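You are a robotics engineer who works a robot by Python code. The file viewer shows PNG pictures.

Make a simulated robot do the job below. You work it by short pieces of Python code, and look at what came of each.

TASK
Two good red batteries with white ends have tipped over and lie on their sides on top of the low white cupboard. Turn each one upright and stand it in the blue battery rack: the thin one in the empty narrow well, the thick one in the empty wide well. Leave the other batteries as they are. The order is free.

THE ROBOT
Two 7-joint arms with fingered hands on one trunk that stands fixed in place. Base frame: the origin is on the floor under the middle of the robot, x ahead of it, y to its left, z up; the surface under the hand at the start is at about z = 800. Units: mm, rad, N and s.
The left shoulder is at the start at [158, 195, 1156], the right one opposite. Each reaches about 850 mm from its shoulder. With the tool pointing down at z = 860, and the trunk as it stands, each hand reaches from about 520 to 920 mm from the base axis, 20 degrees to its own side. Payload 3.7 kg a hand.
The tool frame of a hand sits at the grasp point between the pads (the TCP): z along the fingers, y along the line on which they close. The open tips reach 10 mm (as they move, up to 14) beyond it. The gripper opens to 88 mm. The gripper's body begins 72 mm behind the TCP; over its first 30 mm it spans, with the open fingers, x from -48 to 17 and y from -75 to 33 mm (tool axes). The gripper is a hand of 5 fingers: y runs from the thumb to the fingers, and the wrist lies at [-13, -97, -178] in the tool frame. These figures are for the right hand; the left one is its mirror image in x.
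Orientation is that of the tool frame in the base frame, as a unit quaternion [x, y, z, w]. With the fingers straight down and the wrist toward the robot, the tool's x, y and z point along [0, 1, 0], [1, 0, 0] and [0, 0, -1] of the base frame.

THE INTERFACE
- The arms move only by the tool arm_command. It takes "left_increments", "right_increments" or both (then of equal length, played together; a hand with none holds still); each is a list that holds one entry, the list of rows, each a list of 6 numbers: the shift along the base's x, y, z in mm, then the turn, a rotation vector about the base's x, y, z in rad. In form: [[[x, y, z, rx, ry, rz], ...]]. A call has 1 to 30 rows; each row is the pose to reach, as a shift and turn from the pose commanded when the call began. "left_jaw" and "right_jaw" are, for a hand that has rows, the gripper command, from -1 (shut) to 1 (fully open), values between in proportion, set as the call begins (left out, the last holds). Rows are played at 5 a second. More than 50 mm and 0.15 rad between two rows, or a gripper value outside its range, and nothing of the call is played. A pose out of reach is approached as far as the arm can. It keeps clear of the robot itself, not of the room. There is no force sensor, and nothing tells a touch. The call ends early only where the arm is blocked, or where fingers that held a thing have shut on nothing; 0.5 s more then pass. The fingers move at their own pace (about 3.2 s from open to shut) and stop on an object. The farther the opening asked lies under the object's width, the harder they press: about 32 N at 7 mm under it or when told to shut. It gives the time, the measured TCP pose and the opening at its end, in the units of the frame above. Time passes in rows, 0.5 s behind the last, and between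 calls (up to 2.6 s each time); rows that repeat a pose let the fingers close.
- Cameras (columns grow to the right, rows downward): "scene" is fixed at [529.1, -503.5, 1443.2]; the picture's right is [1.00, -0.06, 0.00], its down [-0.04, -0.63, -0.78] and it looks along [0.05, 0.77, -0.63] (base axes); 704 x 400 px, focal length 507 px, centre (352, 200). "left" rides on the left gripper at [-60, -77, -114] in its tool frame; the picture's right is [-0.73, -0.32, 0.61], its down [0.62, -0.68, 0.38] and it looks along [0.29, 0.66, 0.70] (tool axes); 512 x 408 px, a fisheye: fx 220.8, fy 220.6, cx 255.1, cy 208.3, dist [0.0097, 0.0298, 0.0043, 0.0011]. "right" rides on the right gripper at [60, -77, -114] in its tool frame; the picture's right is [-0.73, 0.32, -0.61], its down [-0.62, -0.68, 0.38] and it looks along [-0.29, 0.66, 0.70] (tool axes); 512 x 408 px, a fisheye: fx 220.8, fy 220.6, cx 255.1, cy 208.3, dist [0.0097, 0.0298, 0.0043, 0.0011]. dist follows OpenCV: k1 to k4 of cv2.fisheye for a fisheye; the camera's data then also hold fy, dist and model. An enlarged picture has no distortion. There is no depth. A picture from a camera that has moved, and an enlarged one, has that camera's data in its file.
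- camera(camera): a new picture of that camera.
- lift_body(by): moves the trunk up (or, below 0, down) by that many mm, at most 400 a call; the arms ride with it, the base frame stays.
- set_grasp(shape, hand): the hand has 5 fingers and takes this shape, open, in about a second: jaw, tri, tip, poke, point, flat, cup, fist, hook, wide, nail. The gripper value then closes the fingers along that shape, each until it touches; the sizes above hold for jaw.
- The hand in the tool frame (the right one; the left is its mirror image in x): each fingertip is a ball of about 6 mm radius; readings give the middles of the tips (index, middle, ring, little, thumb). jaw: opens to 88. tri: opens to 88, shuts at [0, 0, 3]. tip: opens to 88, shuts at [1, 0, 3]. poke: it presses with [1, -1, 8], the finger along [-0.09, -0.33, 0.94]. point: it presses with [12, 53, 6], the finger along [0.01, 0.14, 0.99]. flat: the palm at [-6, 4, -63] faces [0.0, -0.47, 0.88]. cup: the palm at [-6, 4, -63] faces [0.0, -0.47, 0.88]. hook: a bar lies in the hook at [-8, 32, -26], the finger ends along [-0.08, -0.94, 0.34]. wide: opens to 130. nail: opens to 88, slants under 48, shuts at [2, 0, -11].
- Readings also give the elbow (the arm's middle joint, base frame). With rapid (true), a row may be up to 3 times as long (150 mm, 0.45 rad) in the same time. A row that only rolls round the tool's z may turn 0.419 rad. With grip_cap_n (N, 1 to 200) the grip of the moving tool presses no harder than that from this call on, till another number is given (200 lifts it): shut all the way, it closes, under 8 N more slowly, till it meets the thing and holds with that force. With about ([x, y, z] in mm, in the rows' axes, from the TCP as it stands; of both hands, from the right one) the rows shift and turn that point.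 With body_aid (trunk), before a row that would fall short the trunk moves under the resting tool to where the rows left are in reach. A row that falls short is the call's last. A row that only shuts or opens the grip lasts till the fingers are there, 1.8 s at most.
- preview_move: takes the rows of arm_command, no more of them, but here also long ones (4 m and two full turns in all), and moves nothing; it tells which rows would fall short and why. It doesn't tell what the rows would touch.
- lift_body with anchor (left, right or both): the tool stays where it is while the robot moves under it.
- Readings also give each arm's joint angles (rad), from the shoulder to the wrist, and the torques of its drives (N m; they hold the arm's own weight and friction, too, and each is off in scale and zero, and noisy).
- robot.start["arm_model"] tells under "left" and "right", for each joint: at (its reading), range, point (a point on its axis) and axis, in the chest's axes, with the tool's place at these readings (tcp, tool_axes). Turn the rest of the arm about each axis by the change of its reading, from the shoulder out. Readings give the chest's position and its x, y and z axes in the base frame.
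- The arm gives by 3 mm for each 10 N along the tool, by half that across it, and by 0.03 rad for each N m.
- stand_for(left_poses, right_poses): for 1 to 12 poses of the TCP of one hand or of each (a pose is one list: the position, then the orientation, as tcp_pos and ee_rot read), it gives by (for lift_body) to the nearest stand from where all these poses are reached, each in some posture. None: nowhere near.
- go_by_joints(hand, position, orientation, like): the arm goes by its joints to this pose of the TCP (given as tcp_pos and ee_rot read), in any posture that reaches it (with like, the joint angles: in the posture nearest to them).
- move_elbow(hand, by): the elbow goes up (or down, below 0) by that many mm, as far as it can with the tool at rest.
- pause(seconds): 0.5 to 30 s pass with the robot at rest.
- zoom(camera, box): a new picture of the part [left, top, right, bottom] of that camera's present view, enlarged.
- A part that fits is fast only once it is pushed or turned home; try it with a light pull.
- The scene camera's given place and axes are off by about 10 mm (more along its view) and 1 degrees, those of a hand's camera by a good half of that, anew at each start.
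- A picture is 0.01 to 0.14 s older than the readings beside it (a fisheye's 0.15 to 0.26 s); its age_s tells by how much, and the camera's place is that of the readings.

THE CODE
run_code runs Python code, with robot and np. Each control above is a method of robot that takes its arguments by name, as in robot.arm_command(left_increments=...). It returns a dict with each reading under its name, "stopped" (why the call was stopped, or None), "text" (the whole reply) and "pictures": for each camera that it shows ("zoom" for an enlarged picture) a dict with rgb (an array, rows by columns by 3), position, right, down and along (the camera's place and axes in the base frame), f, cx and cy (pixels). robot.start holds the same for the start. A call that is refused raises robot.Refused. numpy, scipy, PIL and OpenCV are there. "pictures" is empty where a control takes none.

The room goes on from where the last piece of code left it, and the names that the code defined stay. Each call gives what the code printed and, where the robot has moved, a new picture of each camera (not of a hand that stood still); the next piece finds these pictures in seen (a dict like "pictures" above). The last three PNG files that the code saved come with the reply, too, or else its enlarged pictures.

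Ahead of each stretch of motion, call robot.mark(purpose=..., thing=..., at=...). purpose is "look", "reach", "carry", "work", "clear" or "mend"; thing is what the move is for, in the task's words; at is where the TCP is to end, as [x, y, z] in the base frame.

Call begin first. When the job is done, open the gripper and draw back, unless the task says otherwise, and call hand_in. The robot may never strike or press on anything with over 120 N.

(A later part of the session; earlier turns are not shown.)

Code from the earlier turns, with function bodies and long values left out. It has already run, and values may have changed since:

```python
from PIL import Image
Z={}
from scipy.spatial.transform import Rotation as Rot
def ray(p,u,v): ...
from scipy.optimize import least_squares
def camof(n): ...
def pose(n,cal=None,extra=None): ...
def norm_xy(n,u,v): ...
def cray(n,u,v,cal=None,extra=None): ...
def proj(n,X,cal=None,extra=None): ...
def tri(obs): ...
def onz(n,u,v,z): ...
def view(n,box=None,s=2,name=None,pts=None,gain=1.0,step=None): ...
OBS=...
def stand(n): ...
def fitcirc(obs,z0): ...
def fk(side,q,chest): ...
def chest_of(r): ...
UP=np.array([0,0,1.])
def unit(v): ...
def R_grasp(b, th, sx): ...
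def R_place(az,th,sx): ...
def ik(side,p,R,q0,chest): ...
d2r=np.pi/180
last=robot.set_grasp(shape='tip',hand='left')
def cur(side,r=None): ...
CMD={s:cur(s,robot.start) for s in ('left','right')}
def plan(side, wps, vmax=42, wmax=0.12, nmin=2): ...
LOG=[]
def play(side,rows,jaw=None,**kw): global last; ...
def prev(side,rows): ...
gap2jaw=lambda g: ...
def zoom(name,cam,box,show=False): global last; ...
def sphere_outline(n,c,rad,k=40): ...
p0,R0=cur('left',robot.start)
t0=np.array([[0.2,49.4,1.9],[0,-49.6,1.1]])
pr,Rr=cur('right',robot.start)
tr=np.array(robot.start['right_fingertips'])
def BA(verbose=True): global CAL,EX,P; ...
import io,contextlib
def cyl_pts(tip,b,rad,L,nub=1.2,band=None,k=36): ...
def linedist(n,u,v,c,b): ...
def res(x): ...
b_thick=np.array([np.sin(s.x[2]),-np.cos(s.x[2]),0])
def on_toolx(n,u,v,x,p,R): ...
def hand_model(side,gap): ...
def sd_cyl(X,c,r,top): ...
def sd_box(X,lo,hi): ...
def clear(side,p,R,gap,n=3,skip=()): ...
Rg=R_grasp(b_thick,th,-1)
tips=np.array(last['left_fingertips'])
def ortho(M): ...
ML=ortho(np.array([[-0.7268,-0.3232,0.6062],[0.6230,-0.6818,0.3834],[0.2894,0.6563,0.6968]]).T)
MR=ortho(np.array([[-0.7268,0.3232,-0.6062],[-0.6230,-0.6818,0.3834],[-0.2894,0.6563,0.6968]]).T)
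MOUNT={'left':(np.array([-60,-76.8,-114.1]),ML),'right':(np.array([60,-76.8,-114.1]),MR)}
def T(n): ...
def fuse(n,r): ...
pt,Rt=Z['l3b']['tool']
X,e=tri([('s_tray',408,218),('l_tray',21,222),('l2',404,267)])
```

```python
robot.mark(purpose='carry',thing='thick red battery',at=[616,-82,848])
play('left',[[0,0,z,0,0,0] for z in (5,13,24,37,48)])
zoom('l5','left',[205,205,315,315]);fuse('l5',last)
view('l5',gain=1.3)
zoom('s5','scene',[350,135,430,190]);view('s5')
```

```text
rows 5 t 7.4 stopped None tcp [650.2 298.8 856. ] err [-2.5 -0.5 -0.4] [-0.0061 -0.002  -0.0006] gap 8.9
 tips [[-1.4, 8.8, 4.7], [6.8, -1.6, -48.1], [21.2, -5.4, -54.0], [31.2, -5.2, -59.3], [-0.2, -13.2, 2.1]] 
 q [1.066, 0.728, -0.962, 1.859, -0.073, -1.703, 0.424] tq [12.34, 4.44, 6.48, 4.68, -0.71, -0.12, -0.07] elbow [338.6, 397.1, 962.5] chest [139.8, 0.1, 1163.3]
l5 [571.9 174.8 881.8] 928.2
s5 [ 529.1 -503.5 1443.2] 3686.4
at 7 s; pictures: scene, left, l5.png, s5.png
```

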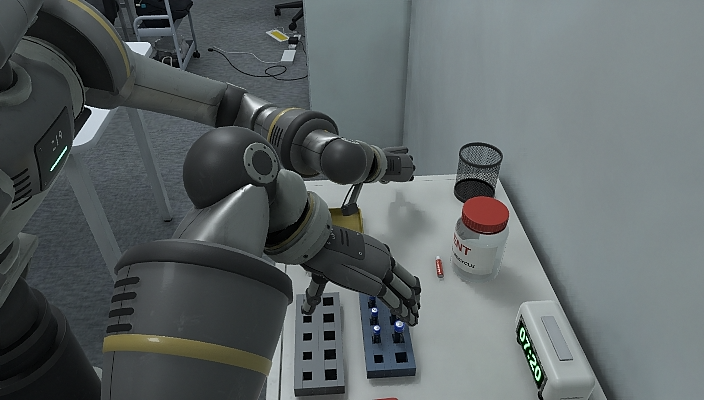

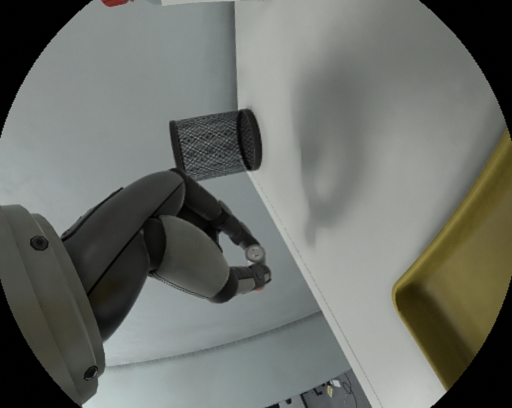

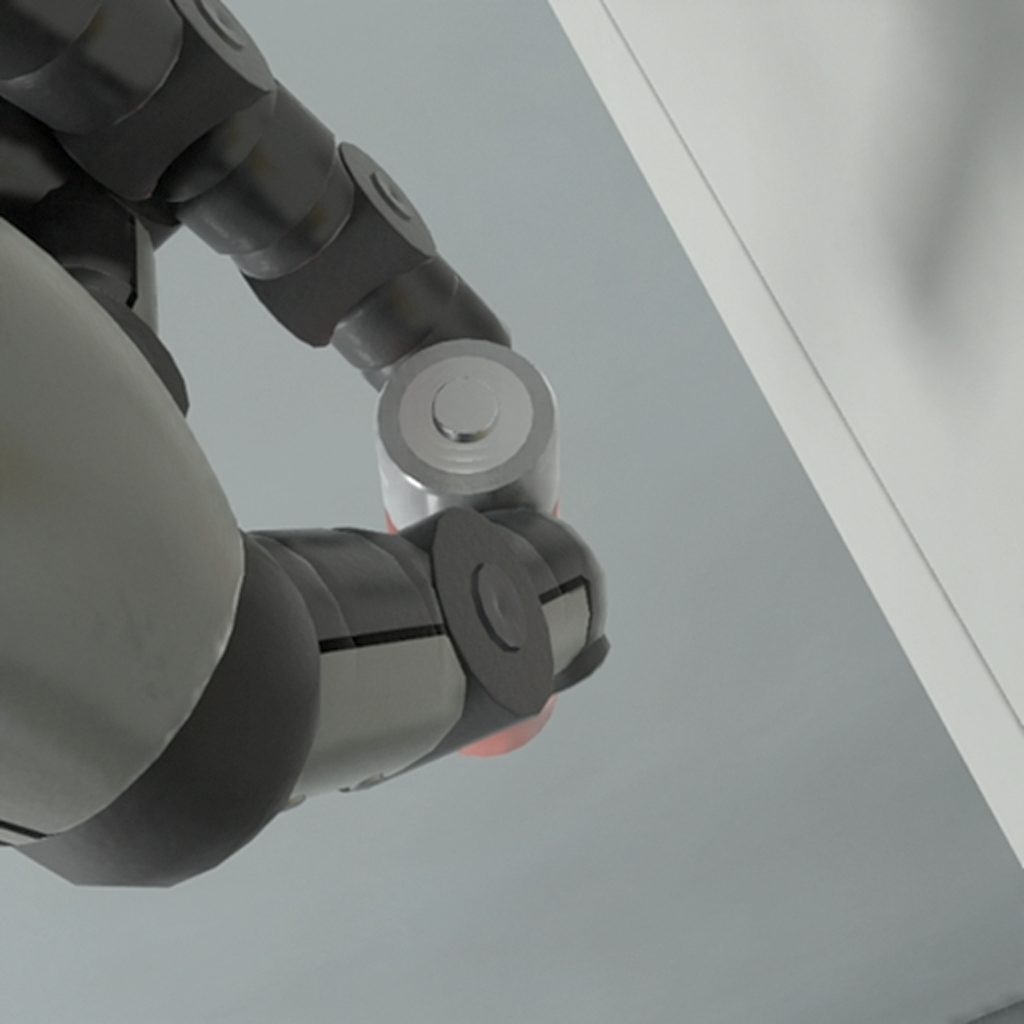

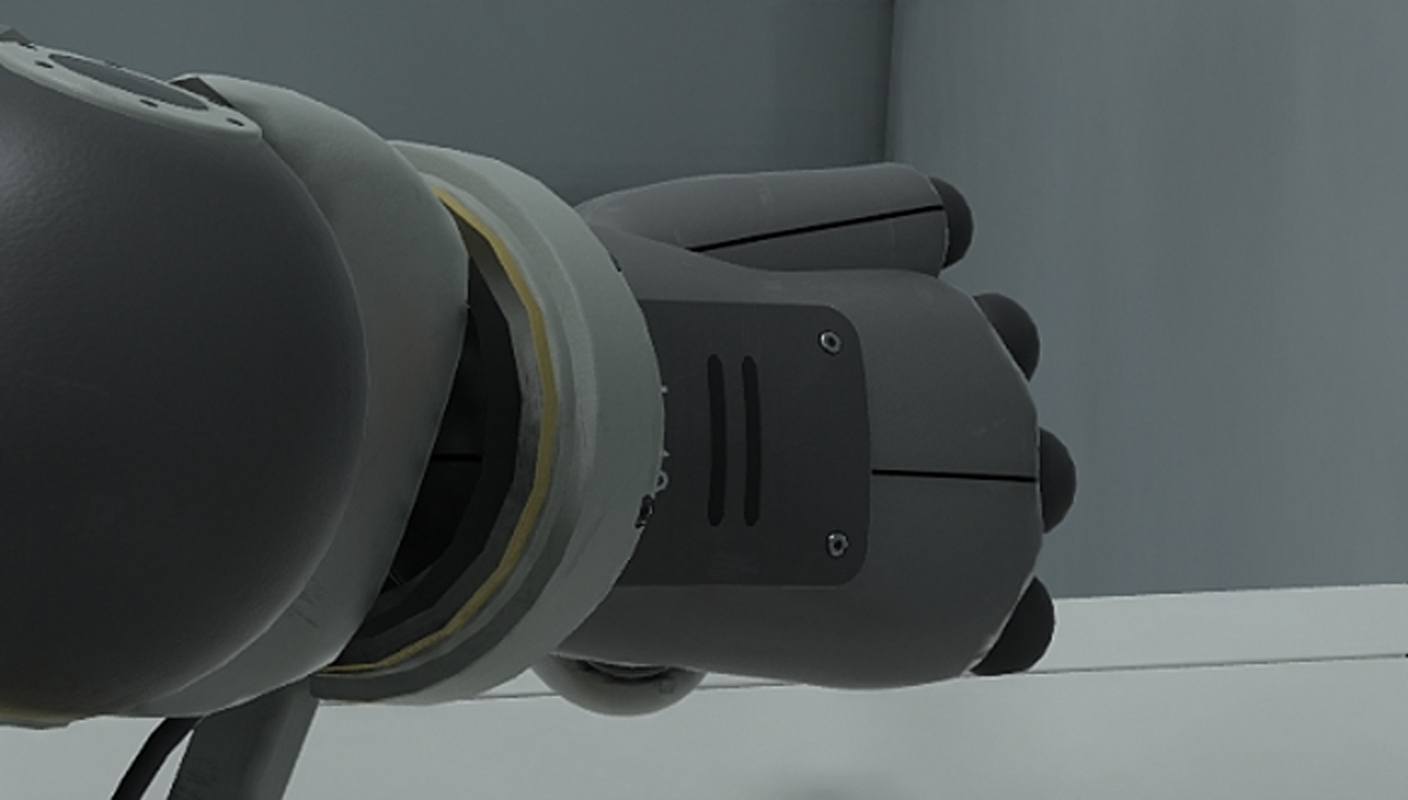

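```python
def rim_res(n,u,v,c,b,rad):
    # miss distance (mm) between a pixel's ray and a circle
    o,d=cray(n,u,v);e1=unit(np.cross(b,[.3,.5,.8]));e2=np.cross(b,e1);t=np.linspace(0,2*np.pi,720)
    C=c+rad*(np.outer(np.cos(t),e1)+np.outer(np.sin(t),e2));m=np.linalg.norm(np.cross(C-o,d),axis=1).min()
    h=o+d*((c-o)@b)/(d@b);return m*np.sign(np.linalg.norm(h-c)-rad)
def fitbat(tip0,b0,rad,L,nubs=(),sil=(),top=(),bot=(),through=None,wt=0.4,nub=1.2):
    e1=unit(np.cross(b0,[.3,.5,.8]));e2=np.cross(b0,e1)
    def res(x):
        c=x[:3];b=unit(b0+x[3]*e1+x[4]*e2);r=[]
        for n,u,v in nubs:
            o,d=cray(n,u,v);r+=list(np.cross(d,c-o))
        r+=[linedist(n,u,v,c,b)-rad for n,u,v in sil]
        r+=[rim_res(n,u,v,c-nub*b,b,rad-.15) for n,u,v in top]
        r+=[rim_res(n,u,v,c-L*b,b,rad-.15) for n,u,v in bot]
        if through is not None:r+=list(wt*np.cross(b,through-c))
        return r
    s=least_squares(res,np.r_[tip0,0,0],x_scale=[1,1,1,.02,.02],diff_step=1e-4)
    b=unit(b0+s.x[3]*e1+s.x[4]*e2);print('fit res',s.fun.round(2));return s.x[:3],b
n=T('l5');mid=np.array(last['left_fingertips'])[[0,4]].mean(0);bt0=Rg.T@b_thick
tipT,bT=fitbat(mid+8*bt0,bt0,7.0,49.8,nubs=[(n,233,203.5)],sil=[(n,189.5,225),(n,193.5,260),(n,280,225),(n,280.5,255)],top=[(n,233,169.5)],bot=[(n,243,378),(n,262,372),(n,276,354),(n,230,376)],through=mid)
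print(tipT,bT,bt0,(tipT-mid)@bT)
def R_up(bT,az):
    # tool orientation with the battery vertical and tool z heading az
    a=unit(np.array([0,0,1.])-bT*bT[2]);A=np.array([a,np.cross(bT,a),bT]).T
    h=np.array([np.cos(az),np.sin(az),0]);return np.array([h,np.cross(UP,h),UP]).T@A.T
Ww=np.mean([P[k] for k in ['w00','w01','w10','w11']],0);Wn=np.mean([P[k] for k in ['n00','n01','n10','n11']],0);print(Ww,Wn)
Rp=R_up(bT,-115*d2r)
botT=tipT-49.8*bT
ph=Ww+[0,0,16]-Rp@botT;print(ph)
pc,Rc=CMD['left'];rv=Rot.from_matrix(Rp@Rc.T).as_rotvec();Ri=lambda f:Rot.from_rotvec(rv*f).as_matrix()@Rc
rows=plan('left',[([640,130,912],Ri(.48)),([ph[0]+3,ph[1]+32,922],Ri(.92)),([ph[0],ph[1]+2,903],Rp),(ph,Rp)],vmax=36,wmax=0.125)
for r in rows:
    pp=pc+r[:3];RR=Rot.from_rotvec(r[3:]).as_matrix()@Rc;print(pp.round(),(pp+RR@botT).round(),clear('left',pp,RR,14,2))
prev('left',rows)
```

```text
fit res [ 0.08 -0.11  0.03  0.04  0.13 -0.04  0.09 -0.02  0.02 -0.02 -0.05  0.01 -0.12  0.65  0.07]
[-4.93832529 -2.06816868 -4.68011944] [-0.60745683 -0.02411792 -0.79398648] [-0.64278761  0.         -0.76604444] 8.926180037727603
[615.70701129 -83.4514795  818.82803496] [583.69433267 -83.36260555 818.82954872]
[617.88323597 -83.21083372 877.86238406]
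[652. 289. 861.] [653. 332. 856.] [(63.3, 'tray', 'cam'), (103.1, 'a1', 'cam')]
[651. 269. 871.] [652. 311. 862.] [(69.5, 'tray', 'thumb'), (104.4, 'jar', 'index')]
[649. 242. 883.] [651. 282. 869.] [(75.6, 'tray', 'thumb'), (92.7, 'jar', 'index')]
[647. 214. 893.] [649. 252. 875.] [(81.6, 'jar', 'index'), (83.0, 'tray', 'thumb')]
[645. 185. 902.] [647. 221. 879.] [(74.2, 'jar', 'index'), (89.3, 'tray', 'thumb')]
[642. 155. 908.] [645. 188. 881.] [(65.0, 'jar', 'middle'), (94.0, 'tray', 'thumb')]
[640. 125. 912.] [642. 155. 881.] [(58.4, 'jar', 'middle'), (88.8, 'b1', 'thumb')]
[637.  93. 915.] [639. 119. 881.] [(59.7, 'jar', 'middle'), (67.9, 'b1', 'thumb')]
[633.  60. 918.] [635.  81. 880.] [(56.4, 'b1', 'thumb'), (64.7, 'jar', 'little')]
[629.  26. 920.] [630.  42. 880.] [(57.9, 'b1', 'thumb'), (57.9, 'b2', 'thumb')]
[625.  -8. 921.] [626.   3. 880.] [(58.6, 'b3', 'index'), (59.6, 'b2', 'thumb')]
[622. -41. 922.] [621. -34. 879.] [(59.1, 'b4', 'index'), (60.5, 'b3', 'thumb')]
[619. -71. 915.] [617. -69. 872.] [(53.3, 'b4', 'thumb'), (62.6, 'a4', 'thumb')]
[618. -83. 892.] [616. -83. 849.] [(35.6, 'b4', 'thumb'), (43.8, 'b3', 'little')]
[618. -83. 878.] [616. -83. 835.] [(25.2, 'b4', 'thumb'), (32.6, 'b3', 'little')]
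every row is in reach
left fingertips at the last pose, as now bent (base frame): [[624.0, -90.0, 874.0], [630.0, -51.0, 911.0], [633.0, -36.0, 907.0], [637.0, -26.0, 905.0], [605.0, -79.0, 876.0]]
at 7 s; pictures: scene
```

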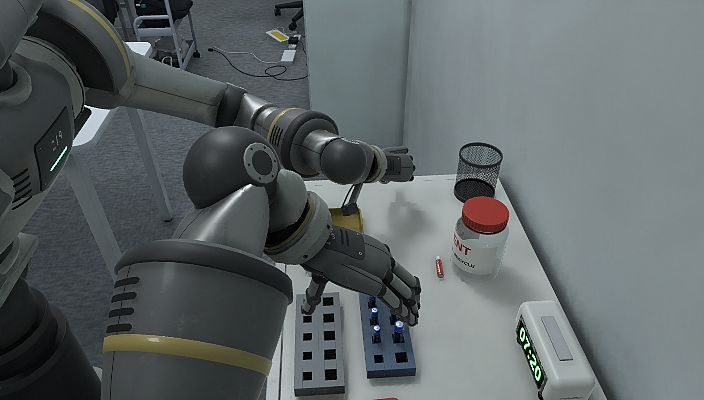

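```python
ph=Ww+[0,0,10]-Rp@botT
rows=plan('left',[([640,130,912],Ri(.48)),([ph[0]+3,ph[1]+32,922],Ri(.92)),([ph[0],ph[1]+2,903],Rp),(ph,Rp)],vmax=34,wmax=0.12)
robot.mark(purpose='carry',thing='thick red battery',at=[618,-83,848])
play('left',rows)
zoom('l6','left',[205,205,315,315]);fuse('l6',last);view('l6',gain=1.4)
zoom('s6','scene',[355,310,445,380]);view('s6',gain=1.4)
zoom('r6','right',[110,175,180,245]);fuse('r6',last);view('r6',gain=1.4)
```

```text
rows 16 t 11.0 stopped None tcp [618.6 -85.6 872.5] err [ 0.7 -2.4  0.6] [-0.0027  0.0023 -0.0037] gap 8.9
 tips [[-1.4, 8.8, 4.7], [6.0, -2.3, -48.9], [20.9, -3.0, -54.3], [31.2, -5.2, -59.3], [-0.8, -13.4, 1.1]] 
 q [0.955, 0.208, -0.646, 1.71, 0.833, -1.21, 0.593] tq [12.82, -1.19, 4.44, 6.24, 0.16, 0.44, -0.12] elbow [361.0, 245.8, 894.7] chest [139.9, 0.0, 1163.2]
l6 [559.4 -36.  999. ] 928.2
s6 [ 529.1 -503.5 1443.2] 2896.4
r6 [ 471.5 -101.7 1147.3] 1231.8
at 11 s; pictures: scene, left, l6.png, s6.png, r6.png
```

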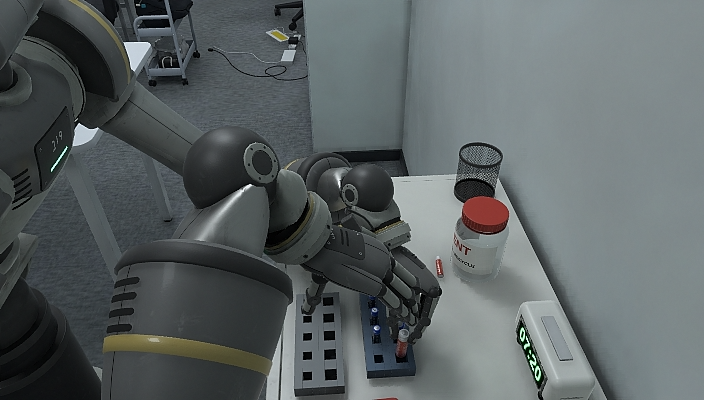

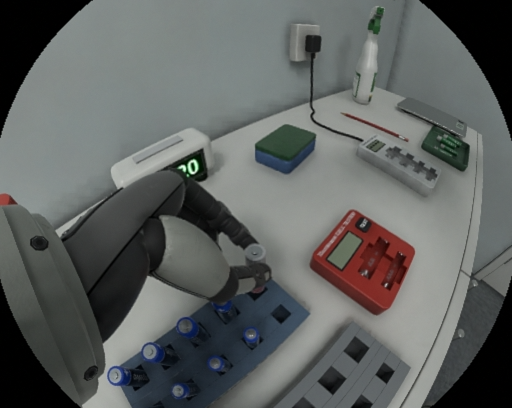

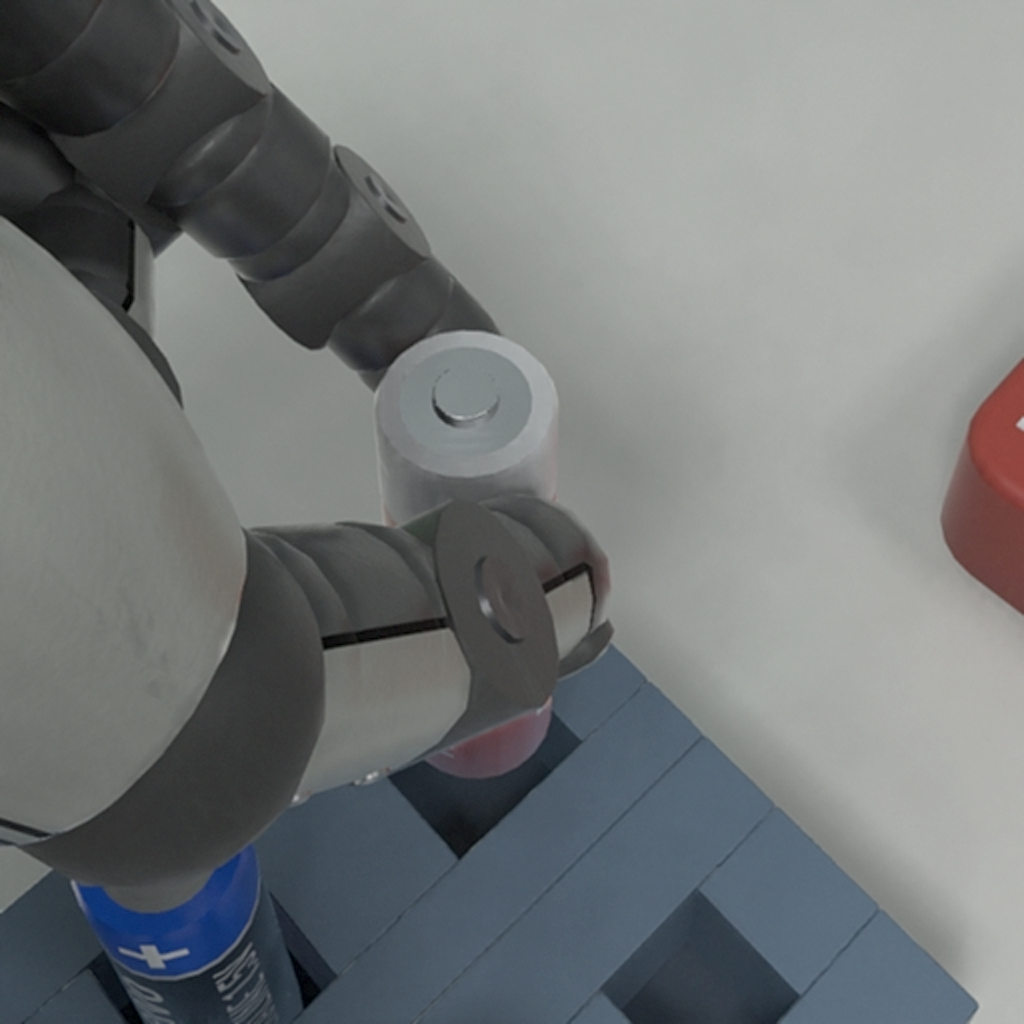

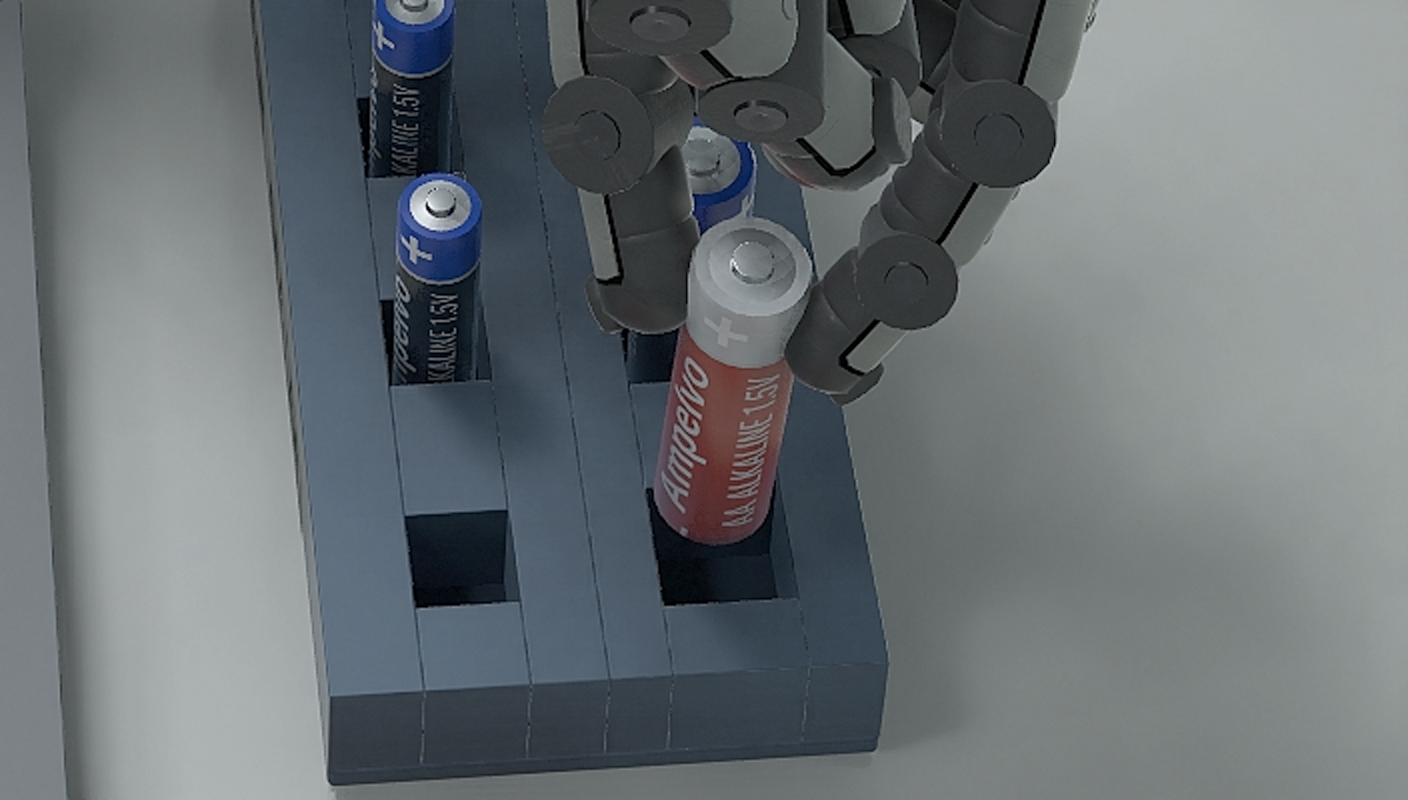

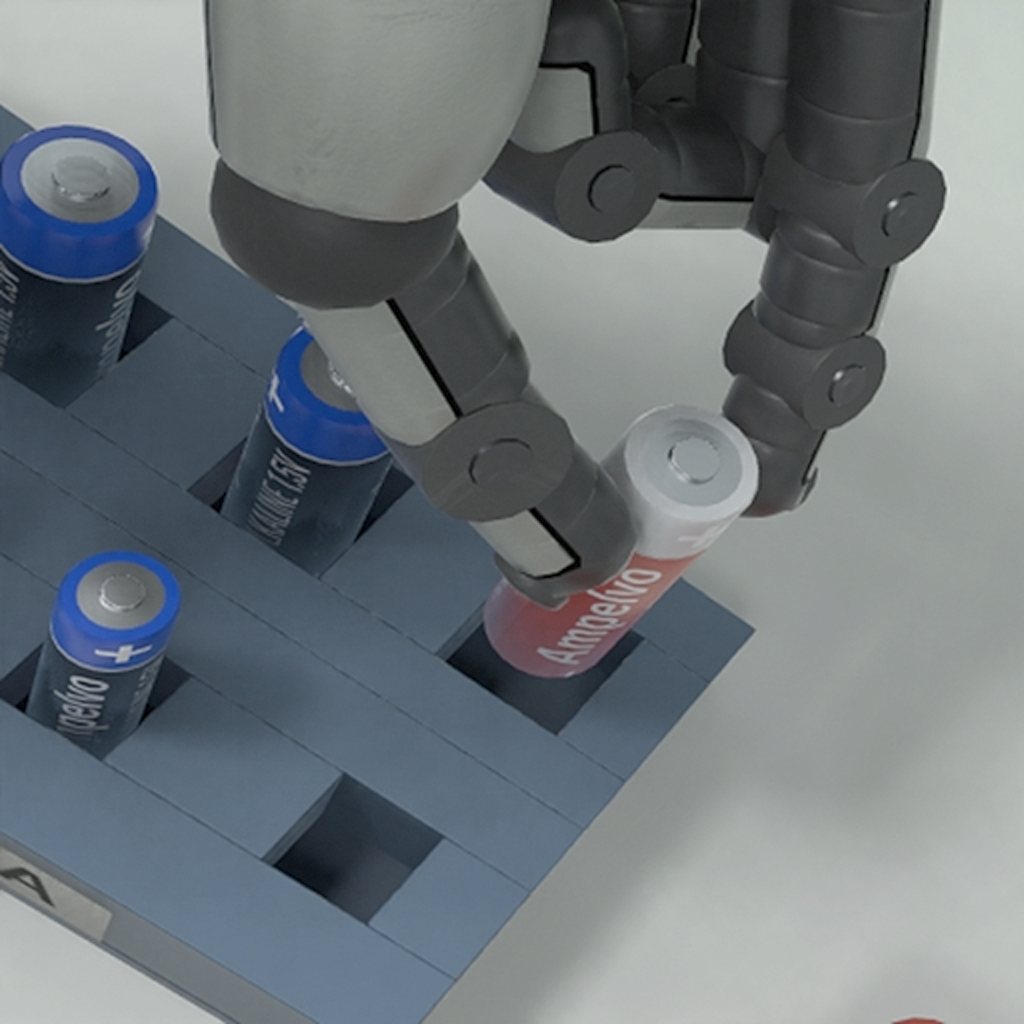

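```python
H=lambda n,L:[(n,u/2,v/2) for u,v in L]
new={'s6':{'A':(329,697),'B':(888,659),'n00':(415,608),'n10':(521,601),'n11':(507,509),'n01':(405,516),'w00':(663,605),'w10':(797,598)},
'r6':{'B':(756,629),'n00':(366,924),'n10':(443,837),'n11':(343,772),'n01':(262,859),'w00':(555,735),'w10':(644,638),'w01':(436,654),'a4':(123,591),'b3':(81,177)},
'l6':{'A':(978,1005),'n10':(798,994),'n11':(699,890),'n01':(602,990),'w00':(582,742),'w01':(460,859)}}
new['l6']={'A':(978,1005),'n00':(798,994),'n10':(699,890),'n11':(602,990),'w00':(582,742),'w01':(460,859)}
for n,d in new.items():
    for k,(u,v) in d.items():
        print(n,k,(proj(n,P[k])[0]*2-[u,v]).round(1));OBS[k].append((n,u/2,v/2))
OBS['held6']=[('s6',376.5,130),('r6',348,229.5),('l6',233,197)]
BA(['A','B','w00','w11','n00','n11','held6','b4','thinm','thickp'])
def bake(n):
    # picture with its own pose correction folded in
    e=EX.get(stand(n));m=n+'x';Z[m]=dict(Z[n])
    if e is not None:
        R=ortho(np.array([Z[n]['right'],Z[n]['down'],Z[n]['along']]).T);Z[m]['position']=Z[n]['position']+R@e[:3]
        Z[m]['right'],Z[m]['down'],Z[m]['along']=(R@Rot.from_rotvec(e[3:]).as_matrix()).T
    return m
r6,l6=bake('r6'),bake('l6')
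Ww=np.mean([P[k] for k in ['w00','w01','w10','w11']],0);Wn=np.mean([P[k] for k in ['n00','n01','n10','n11']],0);print(Ww,Wn)
for L in (49.8,50.5):
  tip,b=fitbat(P['held6'],UP,7.0,L,nubs=[('s6',376.5,130),(r6,348,229.5),(l6,233,197)],
  sil=H('s6',[(679,335),(666,410),(655,478),(793,380),(784,440),(774,498)])+H(r6,[(700,556),(650,610),(602,660),(497,587)])+H(l6,[(377,440),(384,515),(559,430),(557,495)]),
  bot=H('s6',[(714,545),(680,534),(750,534)])+H(r6,[(552,678),(505,660),(484,618)])+H(l6,[(478,779),(440,768),(525,760)]))
  print(L,'tip',tip,'axis',b,'bottom-well',tip-L*b-Ww)
```

```text
s6 A [-0.3 -2.4]
s6 B [-1.4  2.7]
s6 n00 [ 0.9 -0.4]
s6 n10 [-1.2  0.5]
s6 n11 [0.8 0.7]
s6 n01 [2.  2.2]
s6 w00 [1.2 0.2]
s6 w10 [-0.3  0.2]
r6 B [-0.9 -2.6]
r6 n00 [ 1.9 -5.1]
r6 n10 [ 2.9 -4.1]
r6 n11 [ 2.5 -3.1]
r6 n01 [ 5.4 -4.2]
r6 w00 [ 3.3 -4.3]
r6 w10 [ 0.9 -2.2]
r6 w01 [ 3. -3.]
r6 a4 [-0.  -4.6]
r6 b3 [  0.6 -11.6]
l6 A [23.2 18.9]
l6 n00 [18.1 17.6]
l6 n10 [11.2 10.4]
l6 n11 [ 9.3 14.5]
l6 w00 [7.5 7.1]
l6 w01 [5.6 7.8]
rms 0.5267595729542627 kp [-1.7  0.1  0.2  0.5  0.5 -1.   0.7  1.2 -0.2  0.4 -0.2  0.6  0.3 -0.1  0.1  0.7 -0.2 -0.2 -0.1 -0.4  0.8  1.   0.9  0.7]
scene [-6.604  -1.8704  6.5024  0.006   0.0001  0.0091] [1.5403 1.5858 1.4776 0.0019 0.002  0.0018]
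right [ 0.1796 -1.9374 11.0275 -0.0011  0.0075  0.0095] [0.6144 0.6391 0.8431 0.003  0.003  0.0026]
left [ 2.2247 -1.962  -1.1869  0.0129 -0.001   0.0028] [0.5324 0.5541 0.8077 0.0027 0.003  0.0022]
left [ 432.  255. 1223.] [-0.1905  0.087   0.3329  0.0006 -0.0015  0.0002]
left [ 560.  -36. 1000.] [ 0.1243 -0.3677 -0.9236  0.      0.0011 -0.0003]
left [570. 203. 885.] [0.5285 0.2586 0.0605 0.     0.0008 0.0001]
left [572. 175. 836.] [-0.5619  0.2232 -0.0321 -0.0004 -0.0008  0.0002]
right [ 471. -101. 1147.] [ 0.0248  0.0031  0.1167 -0.0002  0.0005  0.0007]
A [ 566.4 -101.2  818.1] [0.6 0.6 0.8]
B [ 634.2 -101.6  818.2] [0.7 0.6 0.8]
n00 [578.  -90.  818.1] [0.6 0.6 0.8]
n11 [590.7 -77.1 818.2] [0.6 0.6 0.8]
w00 [608.1 -91.9 818.2] [0.7 0.6 0.8]
w11 [624.6 -75.2 818.2] [0.7 0.6 0.8]
b4 [616.1 -51.5 853.4] [0.6 0.5 0.7]
thickp [652.2 294.6 804.9] [0.9 1.  0.8]
thinm [707.4  78.2 803.1] [0.9 0.8 0.9]
held6 [616.7 -86.4 879.5] [0.6 0.5 0.8]
[616.39050004 -83.6455706  818.16733316] [584.34365526 -83.60394928 818.17161616]
fit res [-0.14 -0.2  -0.17 -0.33  0.63 -0.13  0.3   0.22  0.05  0.18  0.13 -0.02 -0.01  0.37  0.6  -0.2  -0.04 -0.02  0.38  0.01 -0.04  0.32  0.32  0.29  0.26  0.23
 -0.1   0.06  0.42  0.18 -0.1   0.25]
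49.8 tip [616.78531033 -86.4892074  878.54890821] axis [ 0.04299051 -0.05802086  0.99738929] bottom-well [-1.74611711  0.0458021  10.71158841]
fit res [ 0.08 -0.17 -0.11 -0.32  0.53 -0.13  0.16  0.14  0.02  0.14  0.15  0.07  0.02  0.34  0.52 -0.18 -0.    0.03  0.34  0.06 -0.03  0.26  0.3   0.17  0.19  0.1
 -0.11  0.02  0.37  0.1  -0.22  0.25]
50.5 tip [616.68906398 -86.50029147 878.94377281] axis [ 0.03856299 -0.05867645  0.99753194] bottom-well [-1.64886693  0.10843992 10.40107671]
at 11 s; pictures: none, as the robot has not moved
```

```python
def correct(side,ptool,bot,b,target,frac=1.0):
    dR=Rot.from_rotvec(frac*np.cross(b,UP)).as_matrix()
    pn=target+dR@(ptool-bot)
    pc,Rc=CMD[side];return pc+(pn-ptool),dR@Rc
pt,Rt=Z['l6']['tool']
pn,Rn=correct('left',pt,tip-50.4*b,b,Ww+[0,0,2.5])
print(pn-CMD['left'][0],clear('left',pn-[0,0,17],Rn,14))
rows=plan('left',[(pn,Rn)],vmax=5,wmax=0.04)
play('left',rows)
def look3(i):
    zoom(f'l{i}','left',[205,205,315,315]);fuse(f'l{i}',last);view(f'l{i}',gain=1.4)
    zoom(f's{i}','scene',[355,310,445,380]);view(f's{i}',gain=1.4)
    zoom(f'r{i}','right',[110,175,180,245]);fuse(f'r{i}',last);view(f'r{i}',gain=1.4)
look3(7)
```

```text
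[-0.0047951   2.40772976 -7.84295453] [(3.0, 'b4', 'ring'), (9.7, 'b3', 'little'), (10.3, 'a4', 'thumb')]
rows 4 t 12.3 stopped None tcp [617.9 -81.3 864.2] err [ 0.  -0.5  0.2] [-0.003   0.0004 -0.0011] gap 8.6
 tips [[-1.4, 8.8, 4.7], [6.0, -2.3, -48.9], [20.9, -3.0, -54.3], [31.2, -5.2, -59.3], [-0.8, -13.4, 1.1]] 
 q [0.902, 0.225, -0.627, 1.719, 0.853, -1.122, 0.538] tq [12.08, -2.13, 4.09, 6.61, 0.3, 0.61, -0.18] elbow [344.5, 255.7, 886.6] chest [139.8, 0.2, 1163.2]
l7 [553.1 -24.  985.2] 928.2
s7 [ 529.1 -503.5 1443.2] 2896.4
r7 [ 471.5 -101.6 1147.2] 1231.8
at 12 s; pictures: scene, left, l7.png, s7.png, r7.png
```

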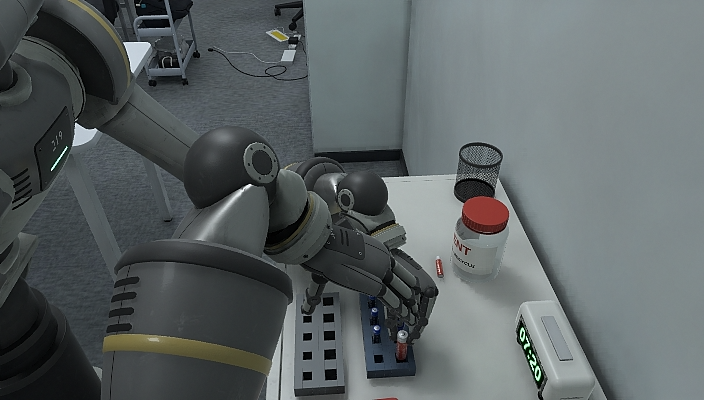

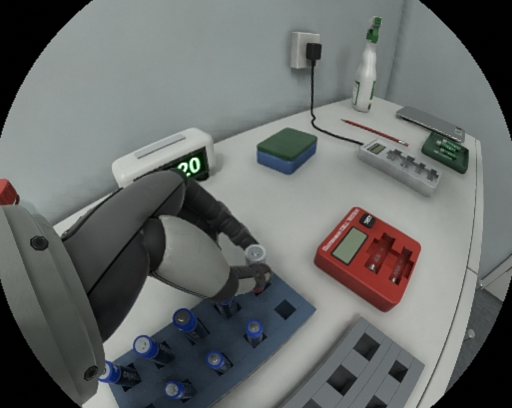

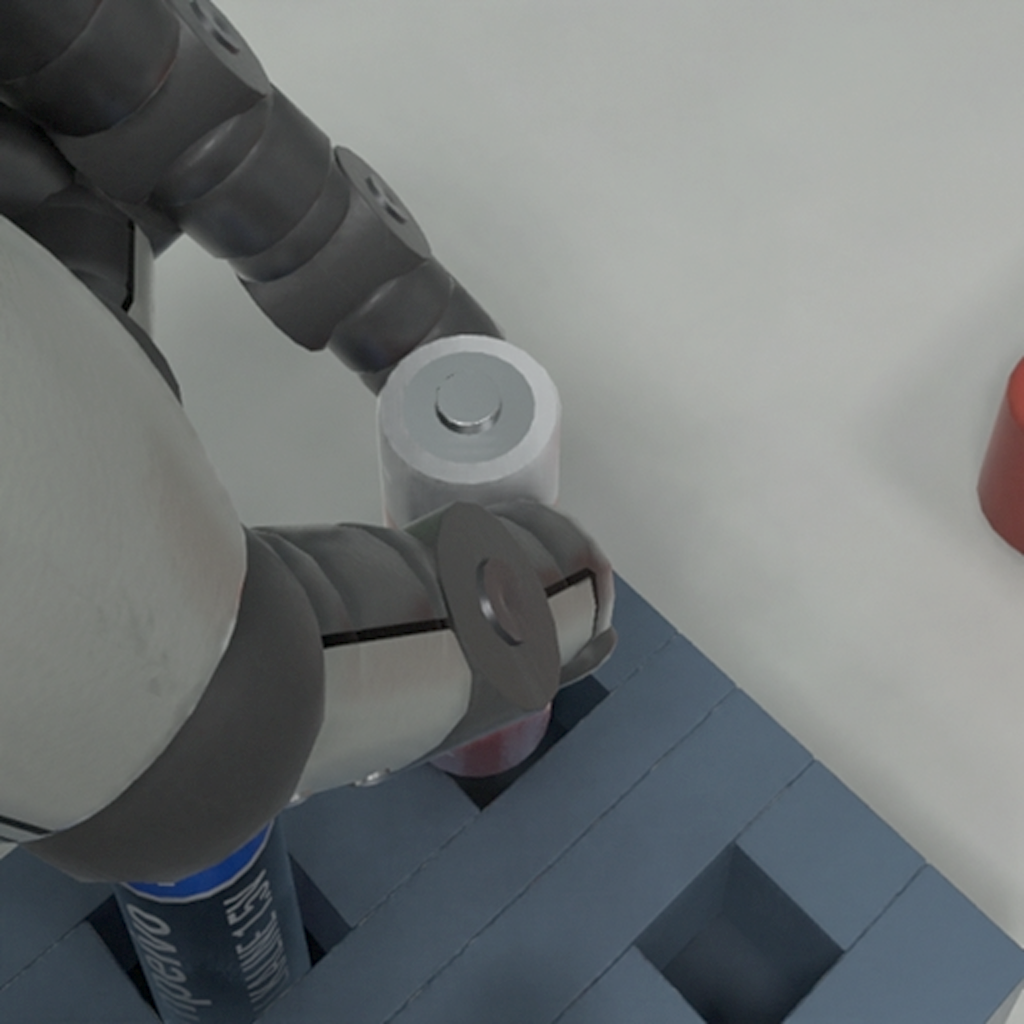

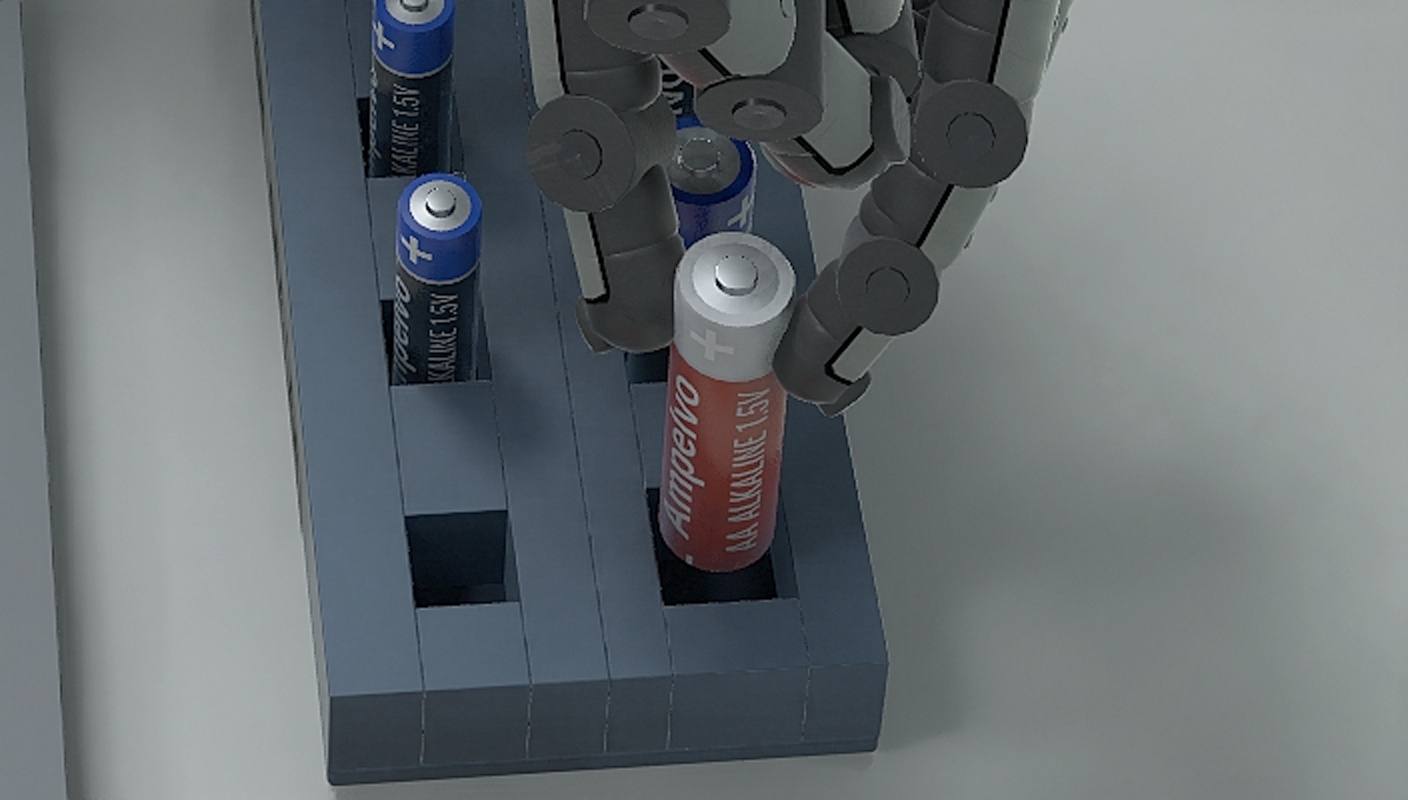

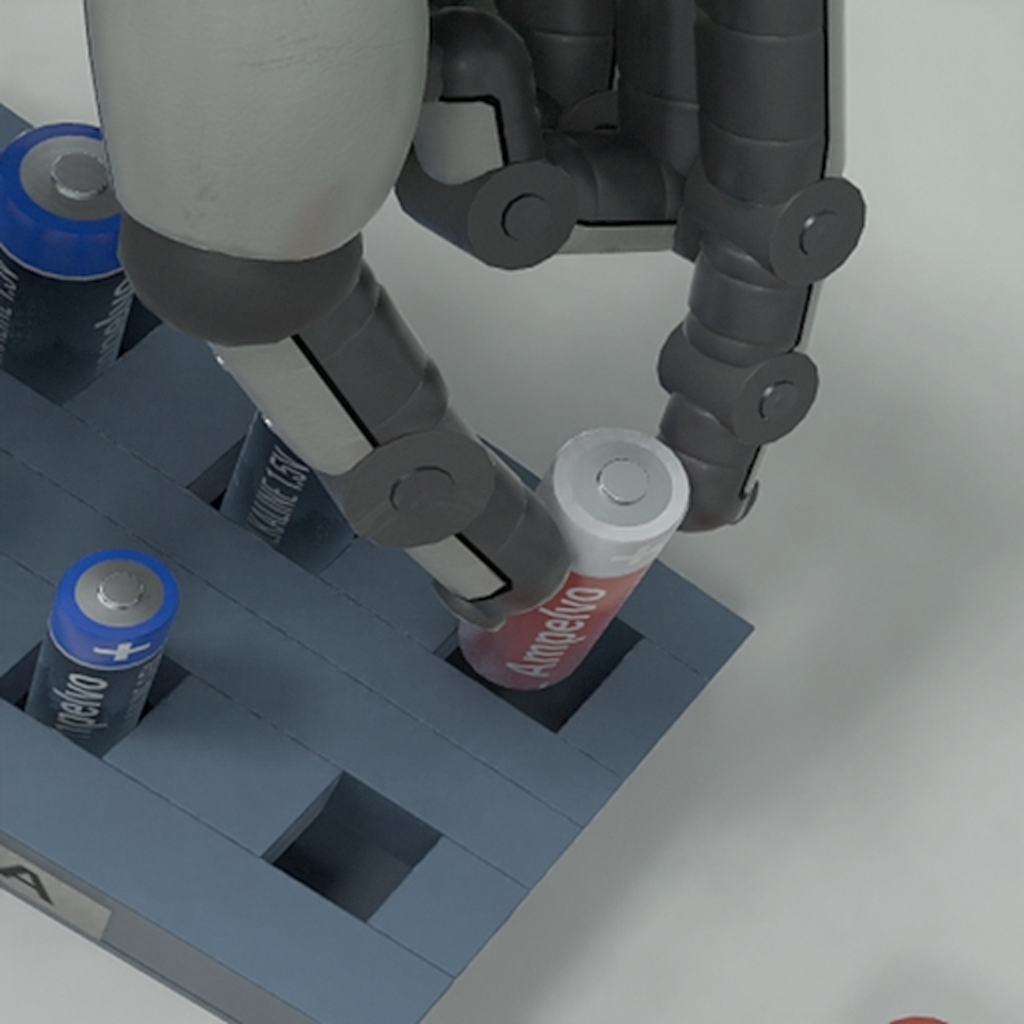

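```python
def align(n,d):
    # copy of picture n whose pose is nudged to fit the rack's points d (2x pixels)
    def res(e):
        r=[(proj(n,P[k],extra=e)[0]*2-uv)/1.5 for k,uv in d.items()]
        return np.r_[np.concatenate(r),e/np.array([.8,.8,.8,.002,.002,.002])]
    s=least_squares(res,np.zeros(6),x_scale=[1,1,1,.002,.002,.002]);e=s.x
    m=n+'x';Z[m]=dict(Z[n]);R=ortho(np.array([Z[n]['right'],Z[n]['down'],Z[n]['along']]).T);Z[m]['position']=Z[n]['position']+R@e[:3]
    Z[m]['right'],Z[m]['down'],Z[m]['along']=(R@Rot.from_rotvec(e[3:]).as_matrix()).T
    print(n,'nudge',e.round(3),'rms',np.sqrt(np.mean(s.fun[:-6]**2)).round(2));return m
s7=align('s7',new['s6'])
r7=align('r7',{'B':(755,627),'n00':(366,923),'n10':(442,836),'n11':(342,771),'n01':(261,857),'w00':(555,733),'w10':(644,636),'w01':(435,652),'a4':(122,589)})
l7=align('l7',{'n00':(845,950),'n10':(736,841),'n11':(634,945),'w00':(610,693),'w01':(482,811)})
tip,b=fitbat(P['held6'],UP,7.1,50.4,nubs=H(s7,[(737,272)])+H(r7,[(624,480)])+H(l7,[(469,399)]),
  sil=H(s7,[(669,360),(665,440),(659,510),(786,405),(781,470),(777,525)])+H(r7,[(648,568),(612,622),(577,668),(461,622)])+H(l7,[(380,450),(385,515),(561,430),(558,495)]),
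  bot=H(s7,[(718,572),(684,561),(752,562)])+H(r7,[(523,690),(480,672),(459,636)])+H(l7,[(480,777),(442,769),(525,760)]))
print('tip',tip,'axis',b,'bottom-well',tip-50.4*b-Ww)
print(Z['l7']['tool'][0]-CMD['left'][0])
for nm,o in [('tIP',H(s7,[(577,155)])+H(r7,[(422,491)])+H(l7,[(503,600)])),('iDIP',H(s7,[(886,286)])+H(r7,[(779,401)])+H(l7,[(385,196)])),('iPIP',H(s7,[(971,135)])+H(r7,[(821,234)])+H(l7,[(215,25)]))]:
    X,e=tri(o);pt,Rt=Z['l7']['tool'];print(nm,(Rt.T@(X-pt)).round(1),e)
print('mDIP',on_toolx(r7,263,108,0.5,pt,Rt))
```

```text
s7 nudge [ 0.039  0.072  0.406 -0.     0.     0.001] rms 0.73
r7 nudge [-0.144 -0.077  0.569 -0.     0.001 -0.   ] rms 0.59
l7 nudge [-0.241  0.84   1.034 -0.001  0.     0.002] rms 0.91
fit res [-0.33  0.26  0.13  0.13 -0.34  0.04 -0.16 -0.2   0.01 -0.02 -0.16  0.01  0.19  0.27  0.36  0.13  0.29  0.03 -0.23 -0.02 -0.02  0.06  0.04 -0.28 -0.3  -0.3
  0.3   0.07  0.21  0.16  0.05  0.3 ]
tip [615.73702316 -81.39979229 868.99357369] axis [-0.0082226   0.00203874  0.99996412] bottom-well [-0.23905771  2.14302578  0.42804911]
[-0.39046157 -0.26130442 -0.9526436 ]
tIP [ -6.4 -22.1 -13.4] [0.2, 0.3, 0.1]
iDIP [-6.4 16.6 -7.3] [0.3, 0.5, 0.3]
iPIP [ -8.9  23.3 -27.3] [0.4, 0.5, 0.2]
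mDIP [  0.5  -2.9 -34.8]
at 12 s; pictures: none, as the robot has not moved
```

```python
play('left',[[0.15,-2.0,0,0,0,0]])
look3(8)
```

```text
rows 1 t 12.7 stopped None tcp [617.8 -82.2 862.8] err [-0.2  0.6 -1.2] [-0.004   0.002  -0.0015] gap 8.6
 tips [[-1.4, 8.8, 4.7], [6.0, -2.3, -48.9], [20.9, -3.0, -54.3], [31.2, -5.2, -59.3], [-0.8, -13.4, 1.1]] 
 q [0.904, 0.22, -0.628, 1.716, 0.852, -1.121, 0.539] tq [13.0, -1.93, 3.85, 6.25, 0.18, 0.54, -0.06] elbow [344.0, 248.5, 883.8] chest [139.8, 0.0, 1163.2]
l8 [553.4 -26.5 986.5] 928.2
s8 [ 529.1 -503.5 1443.2] 2896.4
r8 [ 471.6 -101.7 1147.1] 1231.8
at 13 s; pictures: scene, l8.png, s8.png, r8.png
```

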